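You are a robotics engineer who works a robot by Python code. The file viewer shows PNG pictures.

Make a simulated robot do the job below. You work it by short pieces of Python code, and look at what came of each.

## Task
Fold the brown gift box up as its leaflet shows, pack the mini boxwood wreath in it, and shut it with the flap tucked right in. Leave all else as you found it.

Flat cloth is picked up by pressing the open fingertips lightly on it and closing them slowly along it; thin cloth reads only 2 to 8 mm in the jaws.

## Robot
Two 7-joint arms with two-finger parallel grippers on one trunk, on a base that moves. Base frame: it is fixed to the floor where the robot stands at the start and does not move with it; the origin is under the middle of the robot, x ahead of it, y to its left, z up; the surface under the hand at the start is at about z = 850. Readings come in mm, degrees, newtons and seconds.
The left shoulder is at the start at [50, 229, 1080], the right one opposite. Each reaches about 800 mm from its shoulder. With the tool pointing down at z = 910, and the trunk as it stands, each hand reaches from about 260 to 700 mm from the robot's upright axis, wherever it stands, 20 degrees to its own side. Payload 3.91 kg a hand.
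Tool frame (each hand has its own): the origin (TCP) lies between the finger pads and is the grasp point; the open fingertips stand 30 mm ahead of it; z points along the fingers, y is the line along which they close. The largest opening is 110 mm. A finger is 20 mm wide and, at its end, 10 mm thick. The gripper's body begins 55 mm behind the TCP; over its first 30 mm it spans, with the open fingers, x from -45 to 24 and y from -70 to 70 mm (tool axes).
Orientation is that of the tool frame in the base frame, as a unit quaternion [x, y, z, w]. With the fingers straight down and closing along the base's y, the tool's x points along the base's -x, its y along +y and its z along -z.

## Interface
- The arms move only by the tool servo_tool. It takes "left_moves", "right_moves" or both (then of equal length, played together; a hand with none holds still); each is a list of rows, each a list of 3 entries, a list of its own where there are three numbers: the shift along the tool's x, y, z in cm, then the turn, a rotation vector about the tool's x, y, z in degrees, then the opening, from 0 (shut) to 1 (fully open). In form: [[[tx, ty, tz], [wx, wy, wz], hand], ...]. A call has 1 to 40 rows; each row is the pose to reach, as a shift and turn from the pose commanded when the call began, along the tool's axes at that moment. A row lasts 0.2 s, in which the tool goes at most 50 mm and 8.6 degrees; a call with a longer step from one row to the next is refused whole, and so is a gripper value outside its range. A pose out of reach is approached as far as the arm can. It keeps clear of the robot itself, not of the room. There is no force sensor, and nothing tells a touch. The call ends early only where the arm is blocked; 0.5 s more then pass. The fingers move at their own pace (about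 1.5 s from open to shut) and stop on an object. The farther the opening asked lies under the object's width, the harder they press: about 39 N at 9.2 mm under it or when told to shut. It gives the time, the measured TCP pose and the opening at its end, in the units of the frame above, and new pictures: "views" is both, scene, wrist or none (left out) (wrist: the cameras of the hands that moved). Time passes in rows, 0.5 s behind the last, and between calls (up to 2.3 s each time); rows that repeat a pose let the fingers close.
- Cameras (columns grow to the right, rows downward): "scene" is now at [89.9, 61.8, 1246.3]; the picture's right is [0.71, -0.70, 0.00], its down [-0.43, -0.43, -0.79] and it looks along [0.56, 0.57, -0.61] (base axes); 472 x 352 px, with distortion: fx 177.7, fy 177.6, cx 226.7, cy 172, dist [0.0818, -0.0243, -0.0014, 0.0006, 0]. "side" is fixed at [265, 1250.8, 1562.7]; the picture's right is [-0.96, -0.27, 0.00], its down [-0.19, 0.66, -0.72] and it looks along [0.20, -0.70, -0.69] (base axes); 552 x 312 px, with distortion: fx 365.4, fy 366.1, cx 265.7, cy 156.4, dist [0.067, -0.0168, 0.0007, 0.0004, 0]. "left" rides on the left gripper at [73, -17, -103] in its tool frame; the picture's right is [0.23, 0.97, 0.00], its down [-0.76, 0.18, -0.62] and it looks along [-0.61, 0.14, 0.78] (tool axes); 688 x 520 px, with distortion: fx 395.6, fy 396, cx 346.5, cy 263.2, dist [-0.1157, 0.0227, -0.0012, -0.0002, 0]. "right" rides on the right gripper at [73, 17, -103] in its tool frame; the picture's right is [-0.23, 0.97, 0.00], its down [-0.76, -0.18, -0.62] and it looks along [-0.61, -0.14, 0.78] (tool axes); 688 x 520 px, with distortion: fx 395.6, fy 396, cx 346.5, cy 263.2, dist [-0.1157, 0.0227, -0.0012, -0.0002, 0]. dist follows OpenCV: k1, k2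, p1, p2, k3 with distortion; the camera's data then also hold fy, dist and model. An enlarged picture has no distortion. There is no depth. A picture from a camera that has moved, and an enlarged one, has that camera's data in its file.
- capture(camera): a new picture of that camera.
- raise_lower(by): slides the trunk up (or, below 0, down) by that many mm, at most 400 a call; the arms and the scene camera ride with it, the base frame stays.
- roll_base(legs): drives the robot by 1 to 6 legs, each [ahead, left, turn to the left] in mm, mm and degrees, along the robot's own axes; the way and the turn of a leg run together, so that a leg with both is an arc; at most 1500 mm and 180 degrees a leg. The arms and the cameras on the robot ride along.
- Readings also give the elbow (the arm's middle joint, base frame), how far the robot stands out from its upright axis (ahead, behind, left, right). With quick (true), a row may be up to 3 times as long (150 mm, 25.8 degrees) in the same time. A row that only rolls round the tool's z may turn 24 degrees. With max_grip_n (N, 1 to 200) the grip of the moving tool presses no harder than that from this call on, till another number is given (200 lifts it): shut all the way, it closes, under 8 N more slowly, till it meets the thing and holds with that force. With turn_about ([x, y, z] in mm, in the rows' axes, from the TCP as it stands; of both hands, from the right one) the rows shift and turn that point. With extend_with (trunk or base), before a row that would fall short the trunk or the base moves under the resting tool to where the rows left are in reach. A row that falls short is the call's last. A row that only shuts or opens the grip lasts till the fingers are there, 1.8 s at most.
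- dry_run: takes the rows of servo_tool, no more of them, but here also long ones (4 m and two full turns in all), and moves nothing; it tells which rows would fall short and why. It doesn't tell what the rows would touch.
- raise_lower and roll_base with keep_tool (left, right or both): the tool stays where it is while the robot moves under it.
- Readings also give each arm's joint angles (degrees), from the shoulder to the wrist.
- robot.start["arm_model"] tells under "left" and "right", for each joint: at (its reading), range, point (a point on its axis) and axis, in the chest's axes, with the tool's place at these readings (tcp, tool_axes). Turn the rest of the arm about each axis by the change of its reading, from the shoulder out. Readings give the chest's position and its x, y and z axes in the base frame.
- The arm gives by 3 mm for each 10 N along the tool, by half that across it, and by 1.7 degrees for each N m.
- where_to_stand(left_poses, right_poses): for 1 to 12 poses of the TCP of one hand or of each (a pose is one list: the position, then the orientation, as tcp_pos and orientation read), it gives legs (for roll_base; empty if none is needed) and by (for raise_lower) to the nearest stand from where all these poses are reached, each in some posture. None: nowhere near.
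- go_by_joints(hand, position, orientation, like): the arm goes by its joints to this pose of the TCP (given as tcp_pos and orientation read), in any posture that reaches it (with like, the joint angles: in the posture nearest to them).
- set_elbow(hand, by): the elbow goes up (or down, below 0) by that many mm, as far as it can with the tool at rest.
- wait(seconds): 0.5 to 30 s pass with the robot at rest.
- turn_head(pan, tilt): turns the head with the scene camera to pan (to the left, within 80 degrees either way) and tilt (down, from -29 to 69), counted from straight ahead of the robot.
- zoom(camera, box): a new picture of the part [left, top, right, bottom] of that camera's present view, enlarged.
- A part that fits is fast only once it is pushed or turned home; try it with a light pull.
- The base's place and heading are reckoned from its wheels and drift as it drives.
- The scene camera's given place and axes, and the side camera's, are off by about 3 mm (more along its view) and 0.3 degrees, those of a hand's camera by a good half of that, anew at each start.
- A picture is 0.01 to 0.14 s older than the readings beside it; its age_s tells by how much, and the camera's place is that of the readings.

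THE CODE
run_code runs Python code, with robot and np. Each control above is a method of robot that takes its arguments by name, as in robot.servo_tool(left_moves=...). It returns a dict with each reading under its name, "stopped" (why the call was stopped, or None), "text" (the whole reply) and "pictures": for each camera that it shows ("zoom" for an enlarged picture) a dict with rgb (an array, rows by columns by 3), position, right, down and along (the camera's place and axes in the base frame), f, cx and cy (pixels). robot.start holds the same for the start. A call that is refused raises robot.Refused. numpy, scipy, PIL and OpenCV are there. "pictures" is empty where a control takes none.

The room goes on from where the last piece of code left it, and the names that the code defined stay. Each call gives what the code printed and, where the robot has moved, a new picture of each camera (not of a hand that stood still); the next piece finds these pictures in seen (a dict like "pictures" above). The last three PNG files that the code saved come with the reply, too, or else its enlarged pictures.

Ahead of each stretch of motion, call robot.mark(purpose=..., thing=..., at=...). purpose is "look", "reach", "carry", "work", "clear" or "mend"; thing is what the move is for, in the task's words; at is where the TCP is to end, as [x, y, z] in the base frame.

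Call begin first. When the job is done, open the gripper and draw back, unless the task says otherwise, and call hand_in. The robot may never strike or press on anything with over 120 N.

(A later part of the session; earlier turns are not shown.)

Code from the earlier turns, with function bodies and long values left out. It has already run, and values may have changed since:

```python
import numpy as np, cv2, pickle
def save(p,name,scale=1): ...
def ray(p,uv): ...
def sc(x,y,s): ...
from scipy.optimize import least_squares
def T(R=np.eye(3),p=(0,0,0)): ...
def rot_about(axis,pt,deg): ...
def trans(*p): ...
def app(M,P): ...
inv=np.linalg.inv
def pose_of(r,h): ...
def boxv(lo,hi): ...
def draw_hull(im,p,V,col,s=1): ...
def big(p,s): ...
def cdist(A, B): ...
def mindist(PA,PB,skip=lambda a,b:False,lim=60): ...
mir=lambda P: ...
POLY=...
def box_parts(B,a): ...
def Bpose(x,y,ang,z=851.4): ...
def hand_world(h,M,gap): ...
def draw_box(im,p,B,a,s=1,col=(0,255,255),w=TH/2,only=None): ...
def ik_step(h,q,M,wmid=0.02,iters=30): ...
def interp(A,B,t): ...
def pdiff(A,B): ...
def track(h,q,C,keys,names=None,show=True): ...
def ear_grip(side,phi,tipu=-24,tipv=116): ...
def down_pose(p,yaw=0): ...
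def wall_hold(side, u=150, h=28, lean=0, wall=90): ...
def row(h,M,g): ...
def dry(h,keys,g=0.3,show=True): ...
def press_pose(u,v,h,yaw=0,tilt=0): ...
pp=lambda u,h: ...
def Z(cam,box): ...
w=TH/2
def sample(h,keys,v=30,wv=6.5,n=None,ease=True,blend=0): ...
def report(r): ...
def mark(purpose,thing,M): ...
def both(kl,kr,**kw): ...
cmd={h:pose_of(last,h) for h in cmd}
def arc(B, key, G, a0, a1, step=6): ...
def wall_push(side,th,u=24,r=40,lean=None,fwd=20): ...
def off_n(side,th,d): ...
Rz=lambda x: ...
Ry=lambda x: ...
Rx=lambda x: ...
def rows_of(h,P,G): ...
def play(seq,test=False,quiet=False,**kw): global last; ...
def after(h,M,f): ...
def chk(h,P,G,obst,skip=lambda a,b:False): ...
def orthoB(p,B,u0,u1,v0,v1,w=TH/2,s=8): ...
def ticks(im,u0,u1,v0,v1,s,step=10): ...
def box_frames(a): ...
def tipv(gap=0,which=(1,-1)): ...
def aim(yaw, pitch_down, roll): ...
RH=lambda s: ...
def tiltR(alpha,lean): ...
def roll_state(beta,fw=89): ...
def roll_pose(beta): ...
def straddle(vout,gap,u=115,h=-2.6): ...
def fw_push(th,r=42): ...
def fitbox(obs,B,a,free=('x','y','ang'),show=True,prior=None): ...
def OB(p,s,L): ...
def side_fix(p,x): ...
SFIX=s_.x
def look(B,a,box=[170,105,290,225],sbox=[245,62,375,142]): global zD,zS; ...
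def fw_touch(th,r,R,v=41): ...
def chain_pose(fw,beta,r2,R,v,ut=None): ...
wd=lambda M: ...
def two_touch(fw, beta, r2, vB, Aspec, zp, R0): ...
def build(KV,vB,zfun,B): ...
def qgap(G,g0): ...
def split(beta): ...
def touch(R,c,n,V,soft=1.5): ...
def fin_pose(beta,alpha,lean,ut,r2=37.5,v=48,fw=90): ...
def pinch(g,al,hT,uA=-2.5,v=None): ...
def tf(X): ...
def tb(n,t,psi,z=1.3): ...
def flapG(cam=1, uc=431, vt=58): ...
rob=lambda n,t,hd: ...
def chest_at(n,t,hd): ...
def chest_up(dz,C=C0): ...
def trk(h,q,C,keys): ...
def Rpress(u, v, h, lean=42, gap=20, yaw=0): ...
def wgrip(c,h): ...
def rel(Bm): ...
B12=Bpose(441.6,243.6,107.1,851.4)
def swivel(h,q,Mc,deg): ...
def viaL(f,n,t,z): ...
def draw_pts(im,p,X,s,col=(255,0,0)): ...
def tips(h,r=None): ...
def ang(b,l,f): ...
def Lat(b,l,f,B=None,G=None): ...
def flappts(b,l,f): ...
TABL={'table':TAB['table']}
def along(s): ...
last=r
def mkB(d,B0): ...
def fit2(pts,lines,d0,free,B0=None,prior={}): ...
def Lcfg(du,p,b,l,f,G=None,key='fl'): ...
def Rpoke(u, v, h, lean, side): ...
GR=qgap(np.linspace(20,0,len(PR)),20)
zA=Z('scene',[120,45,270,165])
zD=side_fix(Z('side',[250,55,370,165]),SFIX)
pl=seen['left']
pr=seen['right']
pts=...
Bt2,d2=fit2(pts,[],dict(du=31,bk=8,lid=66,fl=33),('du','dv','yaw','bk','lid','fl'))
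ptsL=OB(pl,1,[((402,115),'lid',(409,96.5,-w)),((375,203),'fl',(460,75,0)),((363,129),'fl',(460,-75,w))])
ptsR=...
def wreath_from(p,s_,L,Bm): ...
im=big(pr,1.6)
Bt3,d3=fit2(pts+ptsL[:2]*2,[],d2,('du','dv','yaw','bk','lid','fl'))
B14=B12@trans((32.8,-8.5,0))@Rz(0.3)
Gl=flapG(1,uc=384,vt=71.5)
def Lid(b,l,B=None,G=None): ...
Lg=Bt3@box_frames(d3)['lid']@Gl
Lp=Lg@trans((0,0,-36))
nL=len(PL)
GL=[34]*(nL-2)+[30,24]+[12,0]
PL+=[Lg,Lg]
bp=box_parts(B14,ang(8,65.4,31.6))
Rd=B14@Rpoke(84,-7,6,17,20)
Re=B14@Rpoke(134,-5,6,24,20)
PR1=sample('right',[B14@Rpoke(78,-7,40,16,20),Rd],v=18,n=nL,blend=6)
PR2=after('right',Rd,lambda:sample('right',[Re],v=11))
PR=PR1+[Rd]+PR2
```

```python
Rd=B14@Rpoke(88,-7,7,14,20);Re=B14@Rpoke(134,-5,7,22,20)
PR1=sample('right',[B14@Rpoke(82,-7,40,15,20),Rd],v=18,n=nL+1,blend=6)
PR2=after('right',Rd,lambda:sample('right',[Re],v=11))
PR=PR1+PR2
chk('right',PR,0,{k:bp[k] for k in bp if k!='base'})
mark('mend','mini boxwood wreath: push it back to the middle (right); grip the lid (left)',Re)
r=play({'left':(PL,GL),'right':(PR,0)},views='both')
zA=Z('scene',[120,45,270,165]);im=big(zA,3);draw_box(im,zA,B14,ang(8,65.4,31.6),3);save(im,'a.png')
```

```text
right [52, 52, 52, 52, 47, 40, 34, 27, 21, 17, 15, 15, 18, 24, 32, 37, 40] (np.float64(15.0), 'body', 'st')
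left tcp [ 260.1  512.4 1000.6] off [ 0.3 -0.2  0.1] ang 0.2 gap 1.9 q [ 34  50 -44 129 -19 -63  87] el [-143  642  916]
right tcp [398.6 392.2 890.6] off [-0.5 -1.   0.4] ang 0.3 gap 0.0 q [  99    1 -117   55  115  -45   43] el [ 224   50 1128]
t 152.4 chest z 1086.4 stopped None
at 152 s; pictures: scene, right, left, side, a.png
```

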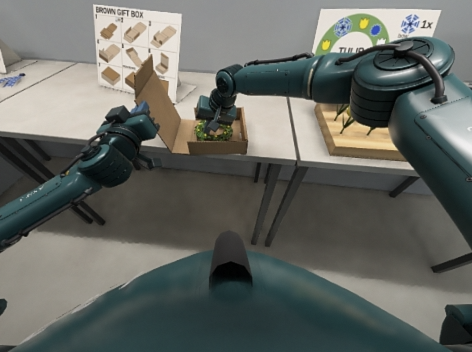

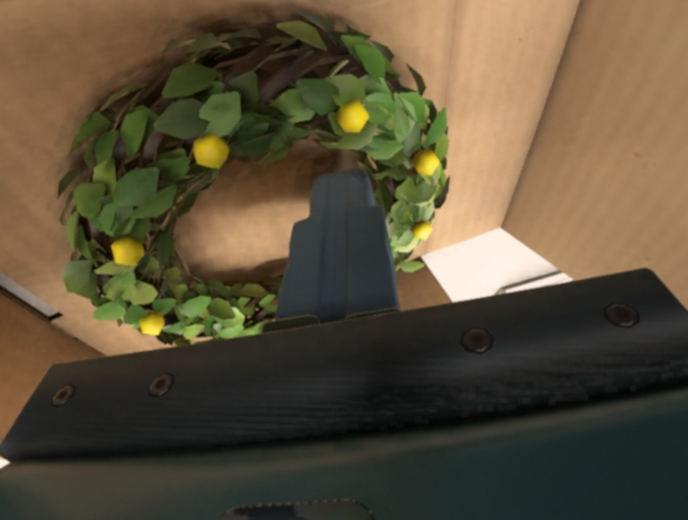

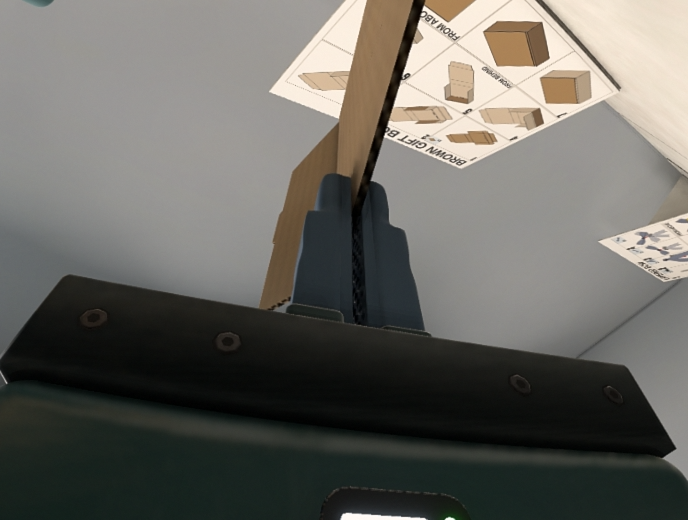

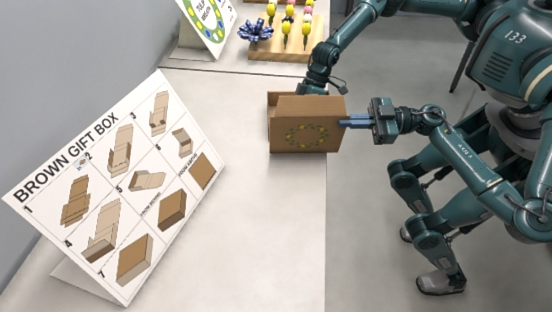

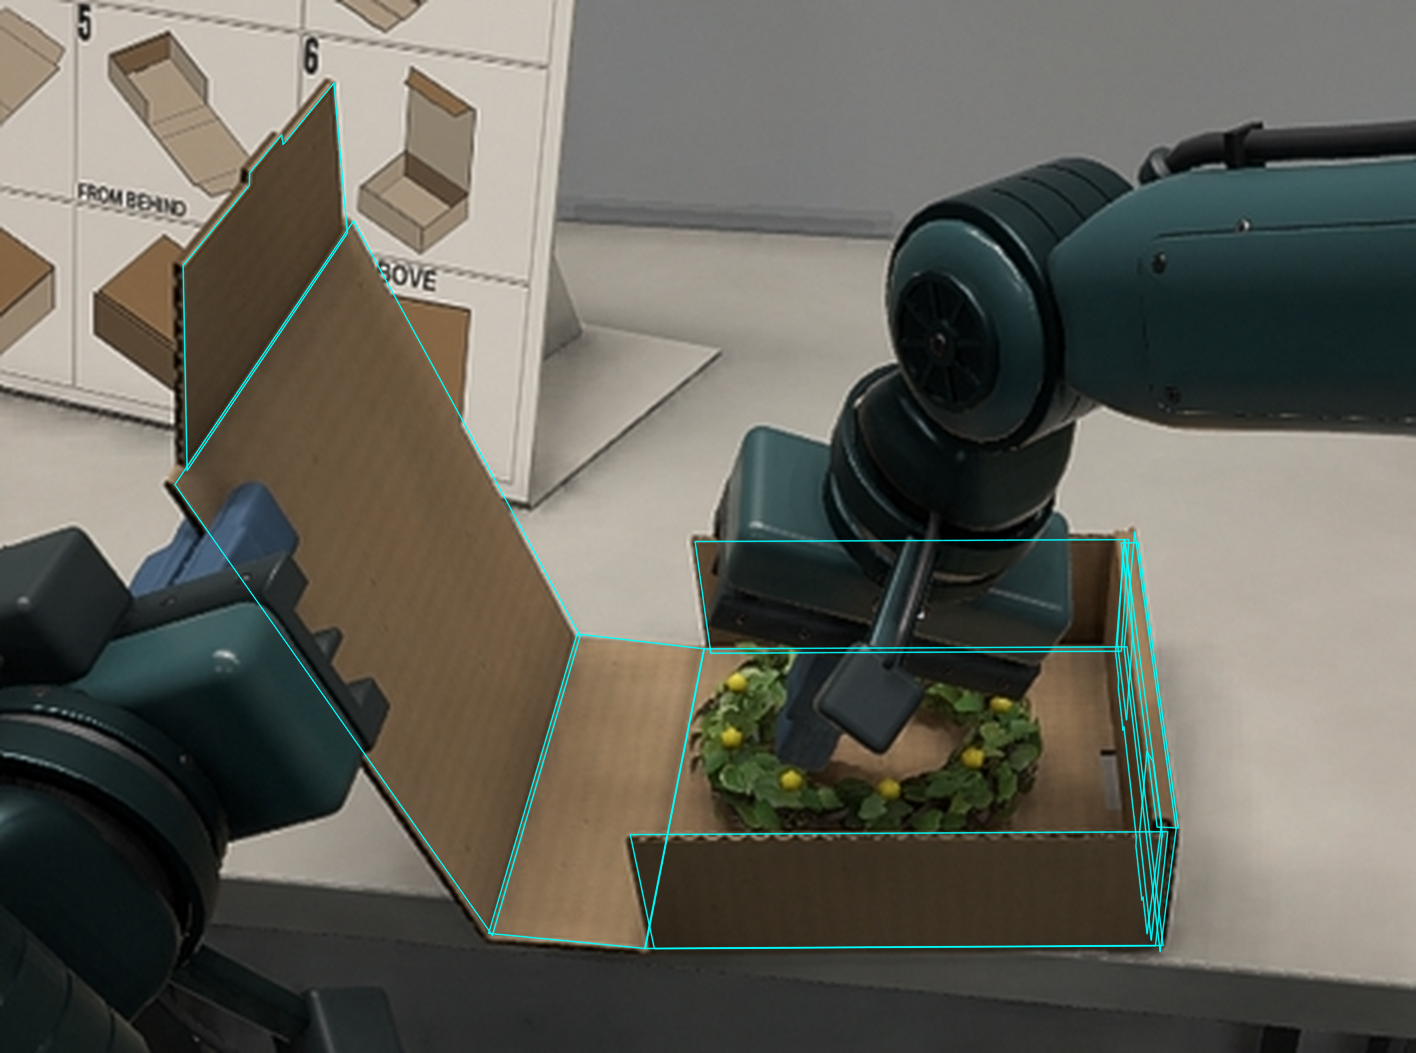

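```python
wc=wreath_from(seen['right'],1,[(210,152),(352,116),(426,162),(422,230),(126,251),(151,323)],B14)
Gl2=inv(B14@box_frames(ang(8,65.4,0))['lid'])@cmd['left'];print(np.round(Gl2,2))
def lidF(uh,hh,pitch):
    # lid frame with its hinge at (uh,hh) and its front raised by pitch
    return trans((uh,0,hh))@Ry(-(180-pitch))@trans((-237,0,0))
print(np.round(lidF(183+54*np.cos(np.radians(60)),54*np.sin(np.radians(60)),25)-box_frames(ang(60,95,0))['lid'],3).max())
def flF(LF,f): return LF@rot_about((0,-1,0),(409,0,0),f)
def lidAt(Lam):
    b=8+(Lam-73.4)*(59-8)/(155-73.4);ex=2*min(1,(Lam-73.4)/20)
    return lidF(183+54*np.cos(np.radians(b)),54*np.sin(np.radians(b))+ex,180-Lam),b
RR=Rpress(0,0,0,lean=45,gap=0)[:3,:3]
def Rflap(LF,f,r_,off=0,v=45):
    F=flF(LF,f);c=app(F,(409+r_,v,-w-off))[0];return touch(RR,c,-F[:3,2],tipv(0))
LF1,b1=lidAt(155)
KLc=[B14@lidAt(L_)[0]@Gl for L_ in np.linspace(73.4,155,13)[1:]]
PLc=sample('left',KLc,v=26,wv=6.8)
Rw=B14@Rflap(LF1,31.6,42,off=26)
Ra=B14@Rpoke(122,-5,42,20,20);Rb=B14@Rpoke(92,5,88,24,16);Rc=B14@Rpoke(-25,35,140,40,4)
Rw2=trans(-22*B14[:3,0])@Rw
PRa=sample('right',[B14@Rpoke(128,-5,14,22,20),Ra,Rb,Rc,Rw2],v=34,wv=7,blend=10)
KF=[Rw]+[B14@Rflap(LF1,f,r_) for f,r_ in ((33,40),(45,38),(58,36),(72,34),(86,32))]
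dl=5;PLf=[cmd['left']]*dl+PLc
print(len(PRa),len(PLf))
PRf=PRa+[PRa[-1]]*max(0,len(PLf)-len(PRa)-2)+after('right',PRa[-1],lambda:sample('right',KF,v=13,blend=4))
N=len(PRf);PLf+=[PLf[-1]]*(N-len(PLf))
for i in range(N):
    LF=inv(B14)@PLf[i]@inv(Gl);pa={'lid':app(B14@LF,[(u,v,ww) for u,v in POLY['lid'] for ww in(-w,w)]),'fl':app(B14@flF(LF,31.6),[(u,v,ww) for u,v in POLY['fl'] for ww in(-w,w)])}
    hr=hand_world('right',PRf[i],0);hl=hand_world('left',PLf[i],2.7);fx={k:bp[k] for k in('sL','sR','st','fw')}
    print(i,np.round(app(inv(B14)@PRf[i],(0,0,30))[0]),'R-lid',mindist(hr,pa),'R-L',mindist(hr,hl)[0],'R-box',mindist(hr,fx)[0],'L-box',mindist(hl,{**fx,**TABL})[0])
play({'left':(PLf,0),'right':(PRf,0)},test=True)
```

```text
wreath centre,r [103.8  -0.2  52.2] 0.2
[[-1.0000e+00  0.0000e+00  0.0000e+00  3.8463e+02]
 [-0.0000e+00  0.0000e+00 -1.0000e+00  1.0174e+02]
 [-0.0000e+00 -1.0000e+00 -0.0000e+00  3.3000e-01]
 [ 0.0000e+00  0.0000e+00  0.0000e+00  1.0000e+00]]
0.0
10 19
0 [129.  -5.  22.] R-lid (60, None, None) R-L 60 R-box 40.0 L-box 60
1 [123.  -5.  42.] R-lid (60, None, None) R-L 60 R-box 48.3 L-box 60
2 [108.  -0.  69.] R-lid (60, None, None) R-L 60 R-box 60 L-box 60
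3 [89.  6. 93.] R-lid (60, None, None) R-L 60 R-box 60 L-box 60
4 [ 62.  13. 106.] R-lid (60, None, None) R-L 60 R-box 60 L-box 60
5 [ 34.  20. 118.] R-lid (60, None, None) R-L 60 R-box 60 L-box 60
6 [  7.  27. 131.] R-lid (60, None, None) R-L 60 R-box 60 L-box 60
7 [-19.  35. 143.] R-lid (60, None, None) R-L 60 R-box 60 L-box 60
8 [-13.  42. 147.] R-lid (60, None, None) R-L 60 R-box 60 L-box 60
9 [ -7.  45. 148.] R-lid (60, None, None) R-L 60 R-box 60 L-box 60
10 [ -7.  45. 148.] R-lid (60, None, None) R-L 60 R-box 60 L-box 60
11 [ -7.  45. 148.] R-lid (60, None, None) R-L 60 R-box 60 L-box 60
12 [ -7.  45. 148.] R-lid (60, None, None) R-L 60 R-box 60 L-box 60
13 [ -7.  45. 148.] R-lid (60, None, None) R-L 60 R-box 60 L-box 60
14 [ -7.  45. 148.] R-lid (np.float64(51.0), 'f+tip', 'fl') R-L 60 R-box 60 L-box 60
15 [ -7.  45. 148.] R-lid (np.float64(29.5), 'f+tip', 'fl') R-L 60 R-box 60 L-box 60
16 [ -7.  45. 148.] R-lid (np.float64(22.1), 'f+tip', 'fl') R-L 60 R-box 60 L-box 52.5
17 [ -3.  45. 148.] R-lid (np.float64(23.6), 'f-tip', 'fl') R-L 60 R-box 60 L-box 43.9
18 [  5.  45. 148.] R-lid (np.float64(25.0), 'f-tip', 'fl') R-L 60 R-box 60 L-box 39.6
19 [ 16.  45. 146.] R-lid (np.float64(21.3), 'f-tip', 'fl') R-L 59.9 R-box 60 L-box 39.6
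20 [ 18.  45. 134.] R-lid (np.float64(9.7), 'f-tip', 'fl') R-L 53.2 R-box 60 L-box 39.6
21 [ 20.  45. 123.] R-lid (np.float64(0.0), 'f-tip', 'fl') R-L 46.8 R-box 60 L-box 39.6
22 [ 23.  45. 111.] R-lid (np.float64(0.0), 'f+tip', 'fl') R-L 39.8 R-box 51.4 L-box 39.6
23 [ 28.  45. 101.] R-lid (np.float64(0.0), 'f+tip', 'fl') R-L 33.2 R-box 42.6 L-box 39.6
24 [32. 45. 94.] R-lid (np.float64(0.0), 'f+tip', 'fl') R-L 29.5 R-box 38.6 L-box 39.6
25 [35. 45. 91.] R-lid (np.float64(0.0), 'f+base', 'fl') R-L 28.0 R-box 37.4 L-box 39.6
dry: 26 rows; every row is in reach
at 152 s; pictures: scene, side
```

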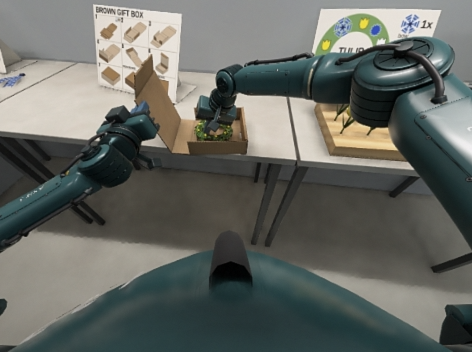

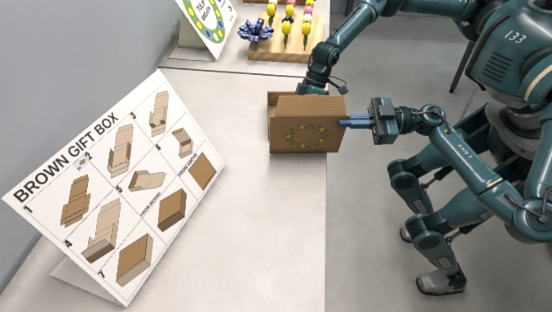

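```python
PRa=sample('right',[B14@Rpoke(128,-5,14,22,20),Ra,Rb,Rw2],v=30,wv=6.5,blend=10)
PLf=[cmd['left']]*dl+PLc
PRf=PRa+[PRa[-1]]*max(0,len(PLf)-len(PRa)-2)+after('right',PRa[-1],lambda:sample('right',KF,v=11,blend=4))
N=len(PRf);PLf+=[PLf[-1]]*(N-len(PLf))
mm=[]
for i in range(19):
    LF=inv(B14)@PLf[i]@inv(Gl);pa={'lid':app(B14@LF,[(u,v,ww) for u,v in POLY['lid'] for ww in(-w,w)]),'fl':app(B14@flF(LF,31.6),[(u,v,ww) for u,v in POLY['fl'] for ww in(-w,w)])}
    mm.append(mindist(hand_world('right',PRf[i],0),{**pa,**fx})[0])
print(N,mm)
if min(mm)>15 and play({'left':(PLf,0),'right':(PRf,0)},test=True):
    mark('work','bring the lid over (left) and bend its flap down (right)',PRf[-1])
    r=play({'left':(PLf,0),'right':(PRf,0)},views='both')
    aN=ang(59,96,86)
    look(B14,aN,box=[160,85,280,175],sbox=[250,55,370,165])
    pr=seen['right'] if False else r['pictures']['right'];im=big(pr,1.8);draw_box(im,pr,B14,aN,1.8);save(im,'c.png')
```

```text
27 [np.float64(39.8), np.float64(45.7), np.float64(59.1), 60, 60, 60, 60, 60, 60, 60, 60, 60, 60, 60, np.float64(51.0), np.float64(29.5), np.float64(22.1), np.float64(23.9), np.float64(25.3)]
dry: 27 rows; every row is in reach
left tcp [318.6 322.8 964.6] off [-1.4  1.7  2.8] ang 1.8 gap 4.0 q [ 61  20 -83 111 -27 -89  20] el [ 24 544 941]
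right tcp [393.  276.5 967. ] off [-0.1 -0.5  3.1] ang 0.6 gap 0.0 q [  97   26 -100   64  139  -62   24] el [ 240  -79 1116]
t 158.1 chest z 1083.6 stopped None
at 158 s; pictures: scene, right, left, side, a.png, b.png, c.png
```

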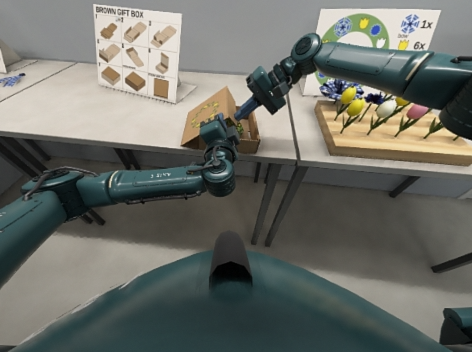

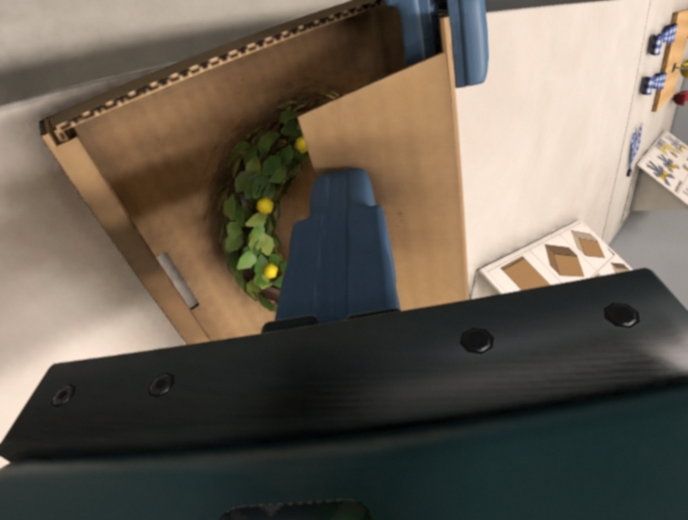

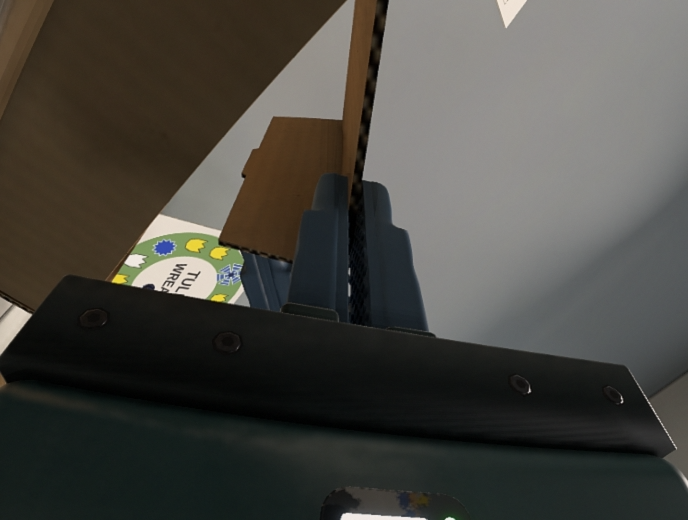

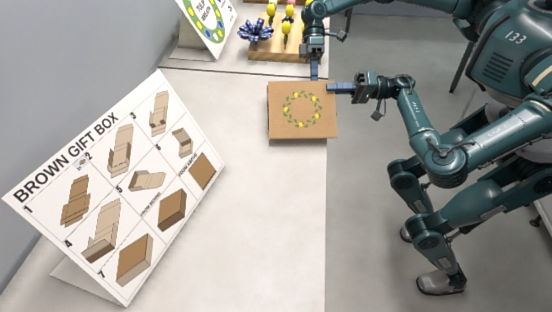

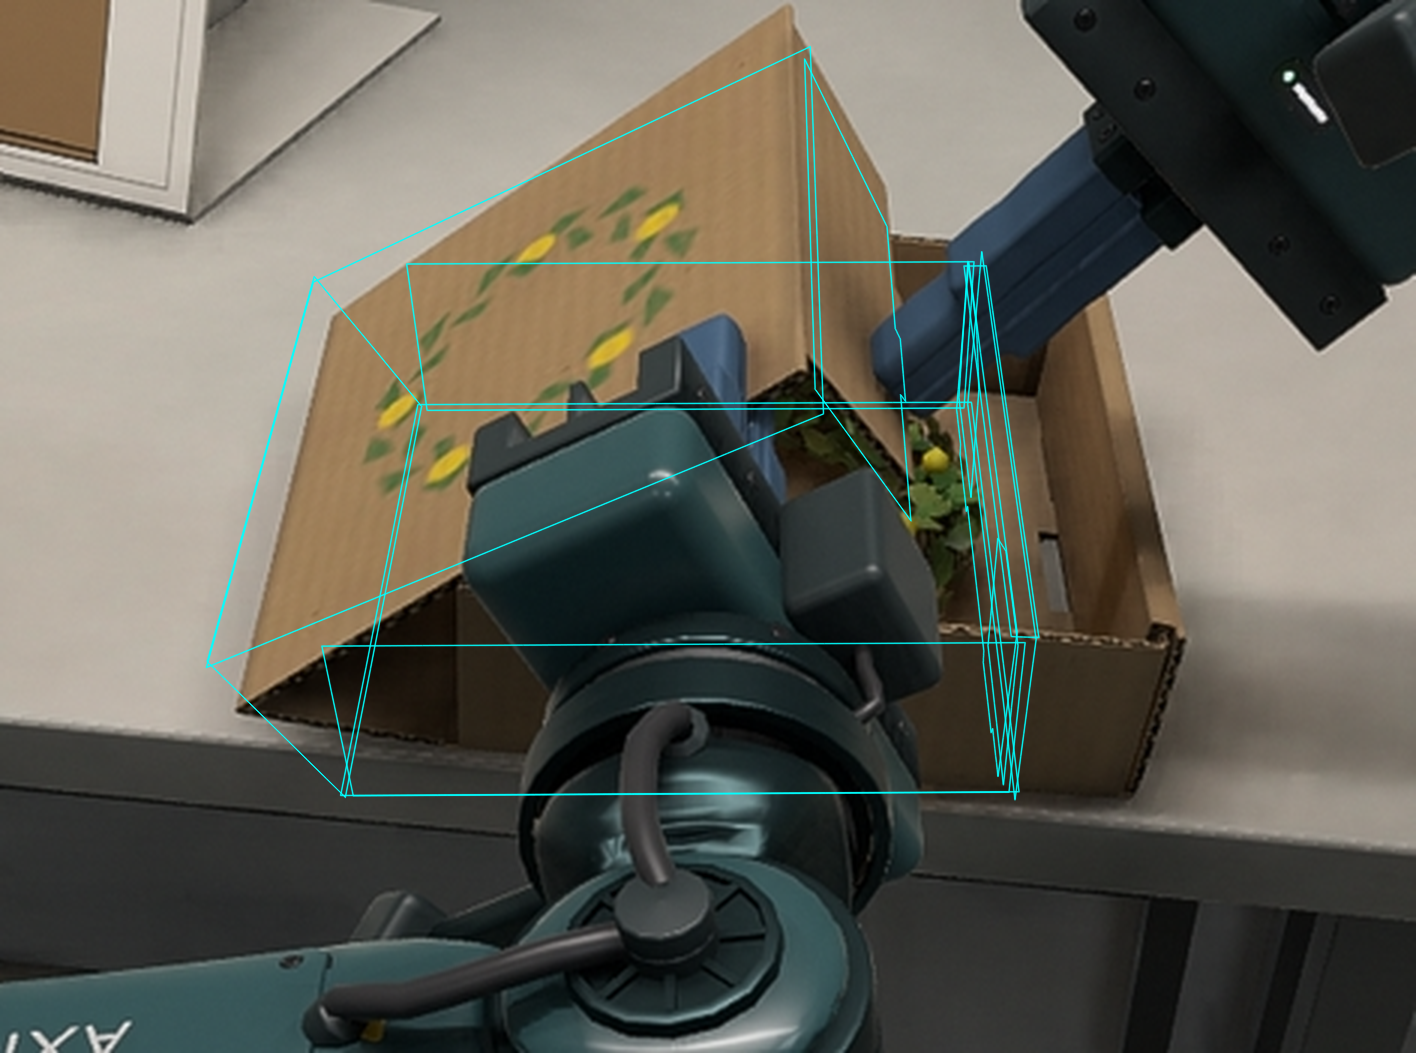

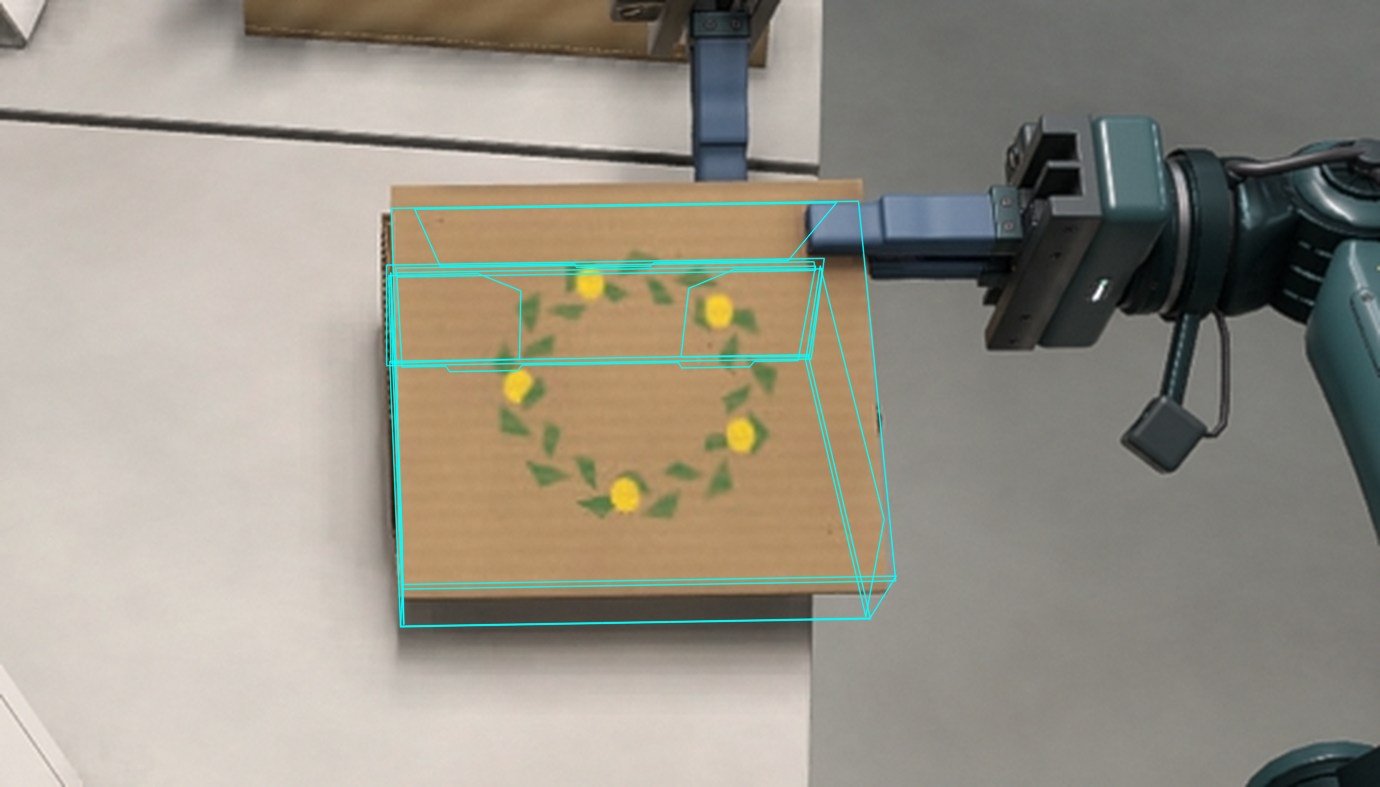

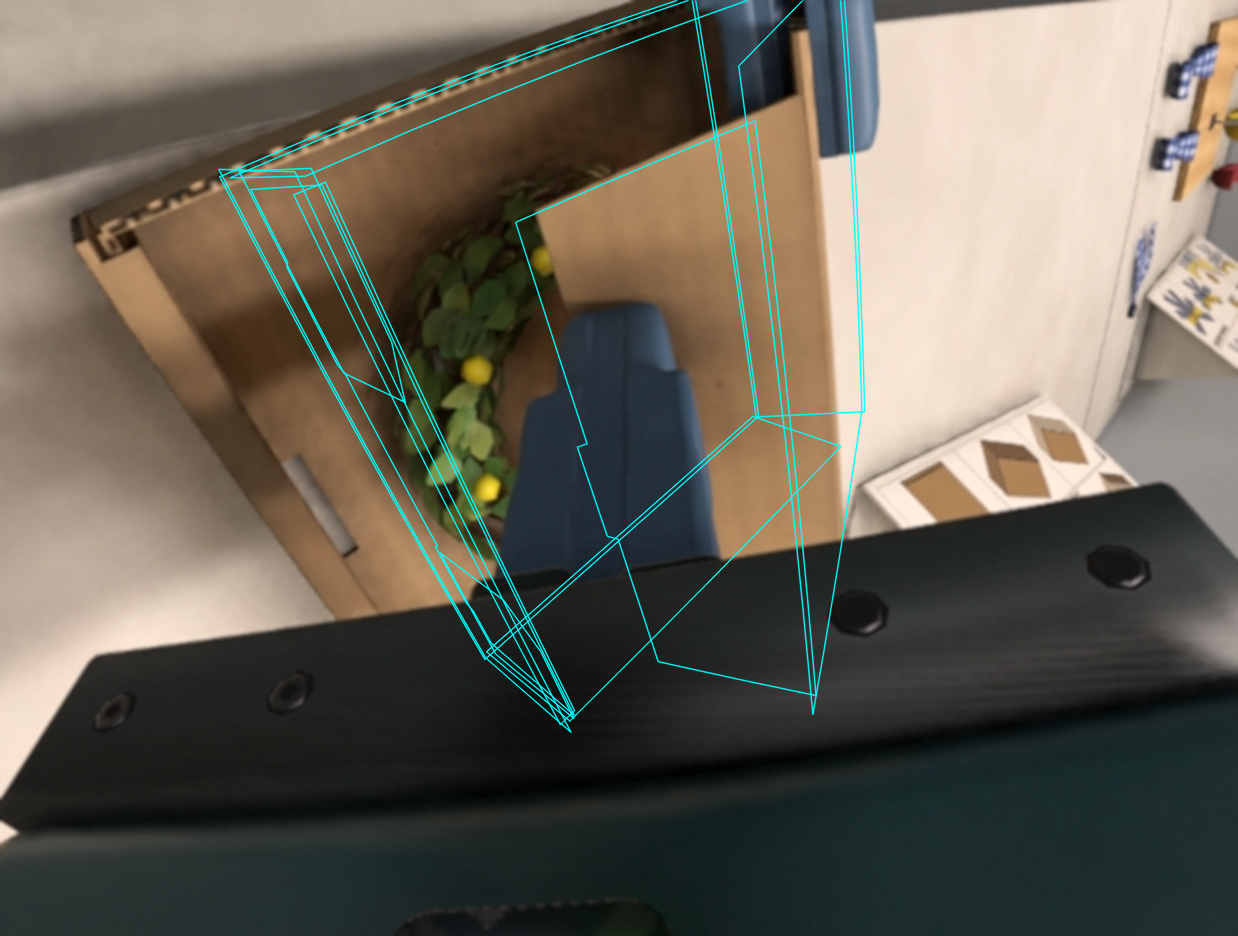

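```python
zA=Z('scene',[160,80,280,170]);save(zA,'a.png',3)
pl=seen['left'];pr=seen['right'];save(pl,'b.png',2);save(pr,'c.png',2)
```

```text
at 158 s; pictures: a.png, b.png, c.png
```

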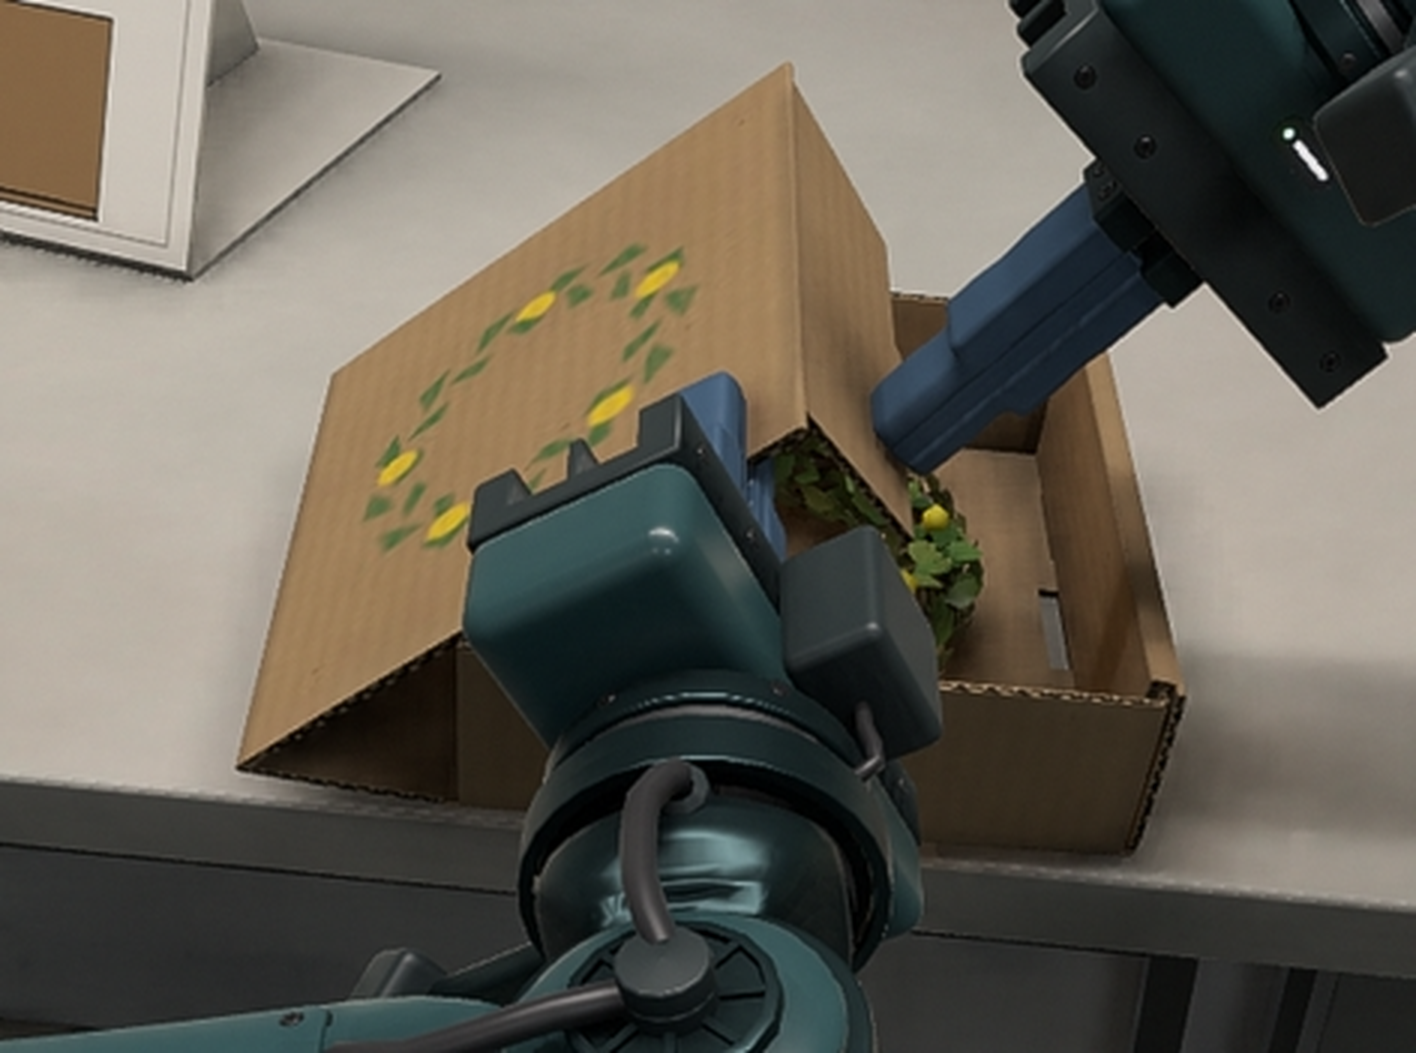

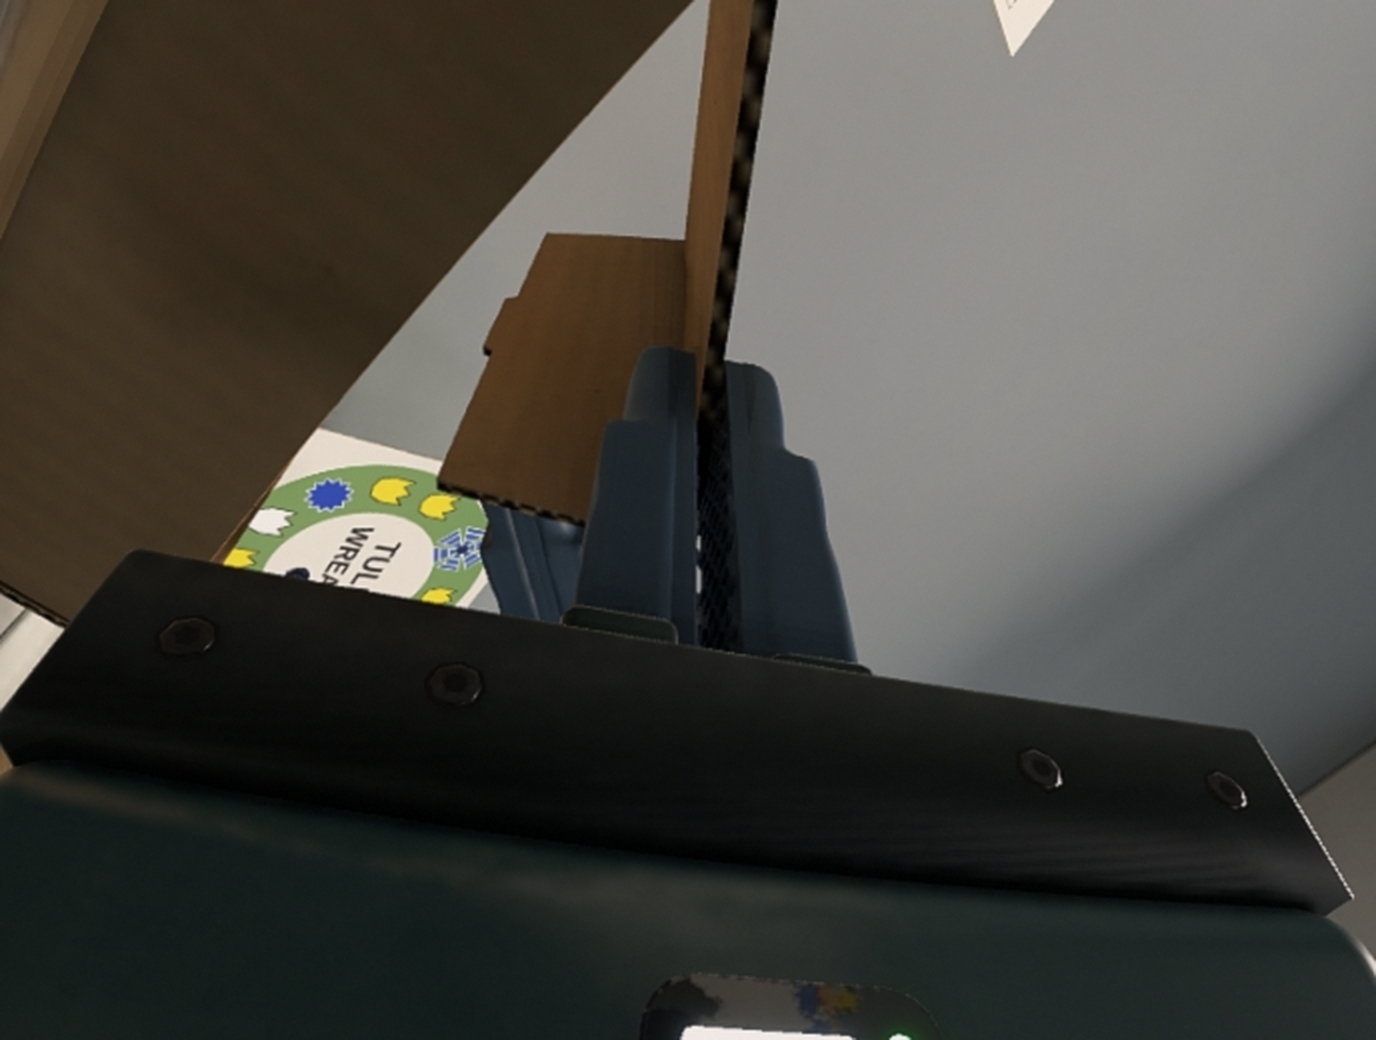

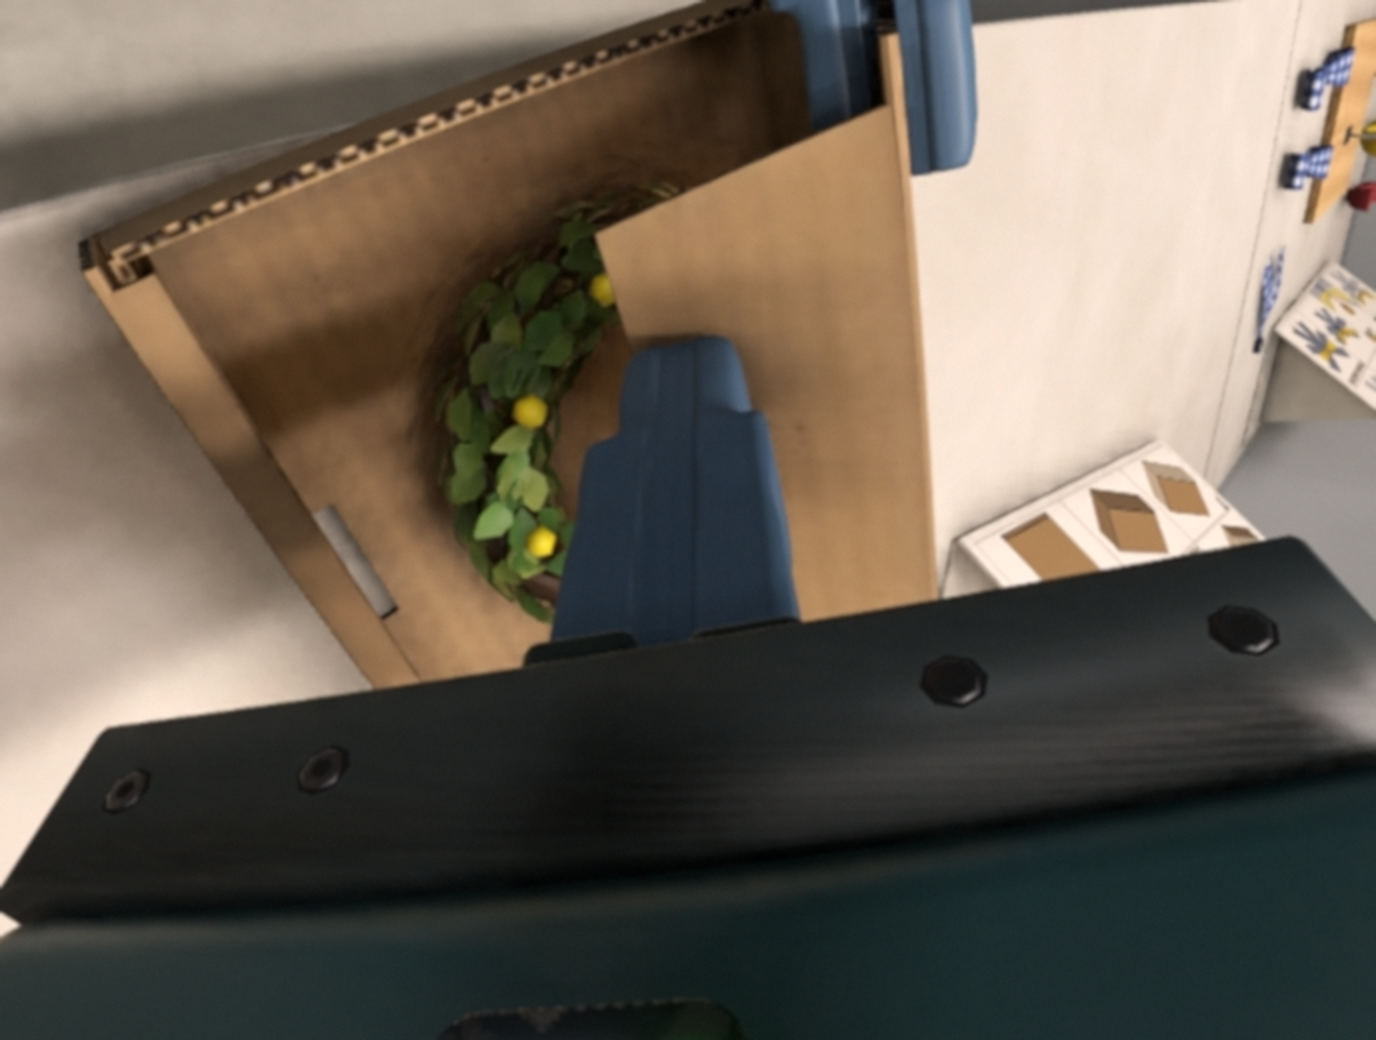

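```python
pts=OB(zA,3,[((331,376),'lid',(237,-96,-w)),((788,62),'lid',(409,-96.5,-w)),((238,766),'lid',(237,96,-w)),((806,414),'lid',(409,96.5,-w)),((886,245),'fl',(460,-75,-w)),
 ((457,803),'base',(180,97.3,-.5)),((456,650),'sL',(180,147.3,-w)),((1185,695),'fw',(-53.5,97.4,-w)),((1128,853),'base',(-1.6,97.4,0)),((1036,454),'base',(8,-94.6,w))])
pts+=OB(pl,2,[((547,233),'fl',(460,-75,w)),((439,482),'fl',(460,75,w))])
pts+=OB(pr,2,[((596,235),'fl',(460,75,-w)),((82,270),'fw',(-53.5,97.4,-w)),((330,505),'base',(14.1,19.7,w)),((397,609),'base',(14.1,-19.7,w))])
Bt4,d4=fit2(pts,[],dict(du=-30,pitch=6,bk=12,lid=128,fl=84),('du','dv','dw','yaw','roll','pitch','bk','lid','fl'),B0=B14)
F4=box_frames(d4);LF4=inv(B14)@Bt4@F4['lid']
print('grip',np.round(inv(LF4)@inv(B14)@pose_of(last,'left'),3))
print('lid hinge,crease',np.round(app(LF4,[(237,0,0),(409,0,0)]),1))
print('R tip on flap',np.round(app(inv(Bt4@F4['fl'])@pose_of(last,'right'),[(0,s,30) for s in(-6.5,6.5)]+[(0,10,25)]),1))
print('corner in lid frame',np.round(app(inv(F4['lid']),(180,96,51.3)),1))
```

```text
{'du': -30.3, 'dv': 3.2, 'dw': 2.3, 'yaw': 0.3, 'roll': 0.3, 'pitch': 6.0, 'bk': 9.1, 'lid': 131.9, 'fl': 90.6}
 pts [1.3 0.7 1.9 3.  0.8 1.7 0.4 2.4 3.8 2.1 0.3 0.8 2.5 1.9 2.2 2.4] lines []
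grip [[-9.94000e-01  1.09000e-01  1.10000e-02  3.82567e+02]
 [-1.00000e-02  8.00000e-03 -1.00000e+00  9.89870e+01]
 [-1.09000e-01 -9.94000e-01 -7.00000e-03  2.75700e+00]
 [ 0.00000e+00  0.00000e+00  0.00000e+00  1.00000e+00]]
lid hinge,crease [[203.7   4.5  35.6]
 [ 59.5   3.2 129.5]]
R tip on flap [[458.2  42.   -3.4]
 [445.5  42.   -0.7]
 [441.   42.   -4.9]]
corner in lid frame [[307.7  96.    2.3]]
at 158 s; pictures: none, as the robot has not moved
```

```python
B15=B14@trans((-12,17,0))
print('back wall edge n',tf(app(B15,[(207,96,0),(227,96,0),(0,96,0)]))[:,0],'centre',tf(app(B15,(100,0,0))))
Mr=cmd['right'];dR=trans(Mr[:3,3]-(pose_of(last,'right')[:3,3]))   # keep the present give
cur=app(inv(Bt4@F4['fl'])@pose_of(last,'right'),(0,6.5,30))[0]
def Rfl2(f,r_):
    F=flF(LF4,f);c=app(F,(409+r_,43,-.7))[0];M=pose_of(last,'right').copy()
    M[:3,3]+=app(B14,c)[0]-app(M,(0,6.5,30))[0];return dR@M
KR1=[Rfl2(102,35),Rfl2(115,33)]
PR1=sample('right',KR1,v=7)
Rback=B14@trans((-40,43,128))@T(RR)@trans((0,0,-30))
PR2=after('right',PR1[-1],lambda:sample('right',[Rfl2(85,36),Rfl2(60,44),Rback],v=24,blend=8))
# left: open the lid about its hinge while the hinge comes down
def lidOpen(t):
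    pitch=27+(106-27)*t;s=min(1,t/.55);s=s*s*(3-2*s)
    hh=44+(7.6-44)*s;uh=208+(236.5-12-208)*min(1,t/.9);dv=17*np.clip((t-.35)/.6,0,1)
    return B14@trans((0,dv,0))@lidF(uh,hh,pitch)@Gl
print(np.round(app(inv(B14)@cmd['left']@inv(Gl),(237,0,0)),1))
KL=[lidOpen(t) for t in np.linspace(.05,1,14)]
PLo=sample('left',KL,v=26,wv=6.8,blend=4)
d_=len(PR1)+3
PLf=[cmd['left']]*d_+PLo;PRf=PR1+PR2
N=len(PLf);PRf+=[PRf[-1]]*(N-len(PRf));print(len(PR1),len(PR2),N)
for i in range(N):
    LF=inv(B14)@PLf[i]@inv(Gl) if i>=d_ else LF4
    pa={'lid':app(B14@LF,[(u,v,ww) for u,v in POLY['lid'] for ww in(-w,w)]),'fl':app(B14@flF(LF,57),[(u,v,ww) for u,v in POLY['fl'] for ww in(-w,w)])}
    hr=hand_world('right',PRf[i],0);hl=hand_world('left',PLf[i],2.7)
    print(i,np.round(app(inv(B14)@PRf[i],(0,0,30))[0]),'R-lid',mindist(hr,pa)[0],'R-L',mindist(hr,hl)[0],'R-box',mindist(hr,{k:box_parts(Bt4,d4)[k] for k in('sL','st','fw')})[0],np.round((inv(B14)@PLf[i])[:3,3]))
play({'left':(PLf,0),'right':(PRf,0)},test=True)
```

```text
back wall edge n [-37.5 -40.5  -6.4] centre [[73.5 75.   1.4]]
[[210.8   0.   48.3]]
4 7 21
0 [37. 45. 91.] R-lid 0.0 R-L 26.0 R-box 49.0 [ 78. 102. 110.]
1 [42. 46. 90.] R-lid 0.0 R-L 22.5 R-box 47.7 [ 78. 102. 110.]
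2 [47. 46. 89.] R-lid 0.0 R-L 19.7 R-box 47.4 [ 78. 102. 110.]
3 [50. 46. 89.] R-lid 0.0 R-L 18.6 R-box 47.3 [ 78. 102. 110.]
4 [44. 46. 91.] R-lid 0.0 R-L 21.2 R-box 48.3 [ 78. 102. 110.]
5 [31. 46. 95.] R-lid 0.0 R-L 30.0 R-box 50.9 [ 78. 102. 110.]
6 [ 14.  46. 104.] R-lid 0.0 R-L 46.5 R-box 54.2 [ 78. 102. 110.]
7 [ -4.  45. 112.] R-lid 19.0 R-L 60 R-box 51.4 [ 80. 102. 114.]
8 [-22.  44. 120.] R-lid 33.3 R-L 60 R-box 55.8 [ 84. 102. 120.]
9 [-34.  43. 125.] R-lid 52.4 R-L 60 R-box 60 [ 96. 102. 129.]
10 [-40.  43. 128.] R-lid 60 R-L 60 R-box 60 [109. 101. 134.]
11 [-40.  43. 128.] R-lid 60 R-L 60 R-box 60 [123. 102. 137.]
12 [-40.  43. 128.] R-lid 60 R-L 60 R-box 60 [139. 103. 140.]
13 [-40.  43. 128.] R-lid 60 R-L 60 R-box 60 [156. 105. 143.]
14 [-40.  43. 128.] R-lid 60 R-L 60 R-box 60 [174. 108. 148.]
15 [-40.  43. 128.] R-lid 60 R-L 60 R-box 60 [192. 110. 152.]
16 [-40.  43. 128.] R-lid 60 R-L 60 R-box 60 [211. 113. 154.]
17 [-40.  43. 128.] R-lid 60 R-L 60 R-box 60 [230. 115. 154.]
18 [-40.  43. 128.] R-lid 60 R-L 60 R-box 60 [248. 117. 153.]
19 [-40.  43. 128.] R-lid 60 R-L 60 R-box 60 [259. 118. 150.]
20 [-40.  43. 128.] R-lid 60 R-L 60 R-box 60 [265. 118. 149.]
dry: 21 rows; every row is in reach
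at 158 s; pictures: scene, side
```

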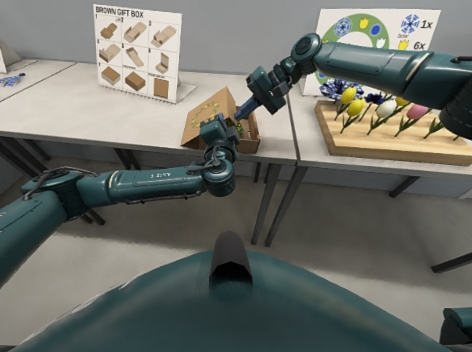

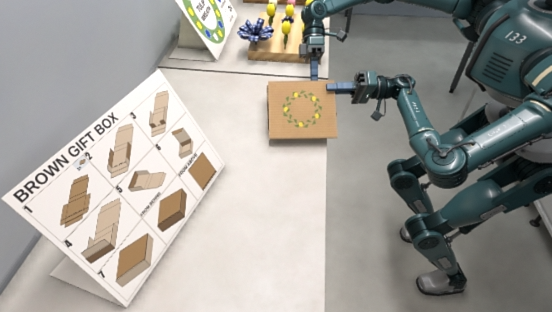

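```python
def lidOpen(t):
    pitch=27+(106-27)*t;s=min(1,t/.55);s=s*s*(3-2*s)
    hh=44+(8-44)*s;uh=208+(236.5-14-208)*min(1,t/.9);dv=2+9*np.clip((t-.35)/.6,0,1)
    return B14@trans((0,dv,0))@lidF(uh,hh,pitch)@Gl
PLo=sample('left',[lidOpen(t) for t in np.linspace(.05,1,14)],v=26,wv=6.8,blend=4)
PRf=PR1+[PR1[-1]]+PR2;PLf=[cmd['left']]*(len(PR1)+4)+PLo
mark('mend','crease the flap, then open the lid again to fold the back wall directly',PLf[-1])
r=play({'left':(PLf,0),'right':(PRf,0)},views='both')
B15=B14@trans((-14,11,0))
look(B15,ang(8.5,65.5,57),box=[120,45,280,165],sbox=[250,55,370,165])
```

```text
left tcp [252.6 496.3 999.1] off [-1.5  1.5 -1.6] ang 0.0 gap 1.9 q [ 35  49 -48 131 -21 -66  87] el [-138  641  921]
right tcp [ 415.6  206.1 1001.3] off [-1.8 -0.1  0.7] ang 0.2 gap 0.0 q [100  34 -99  63 140 -71  21] el [ 233 -120 1129]
t 162.9 chest z 1088.7 stopped None
at 163 s; pictures: scene, right, left, side, a.png, b.png
```

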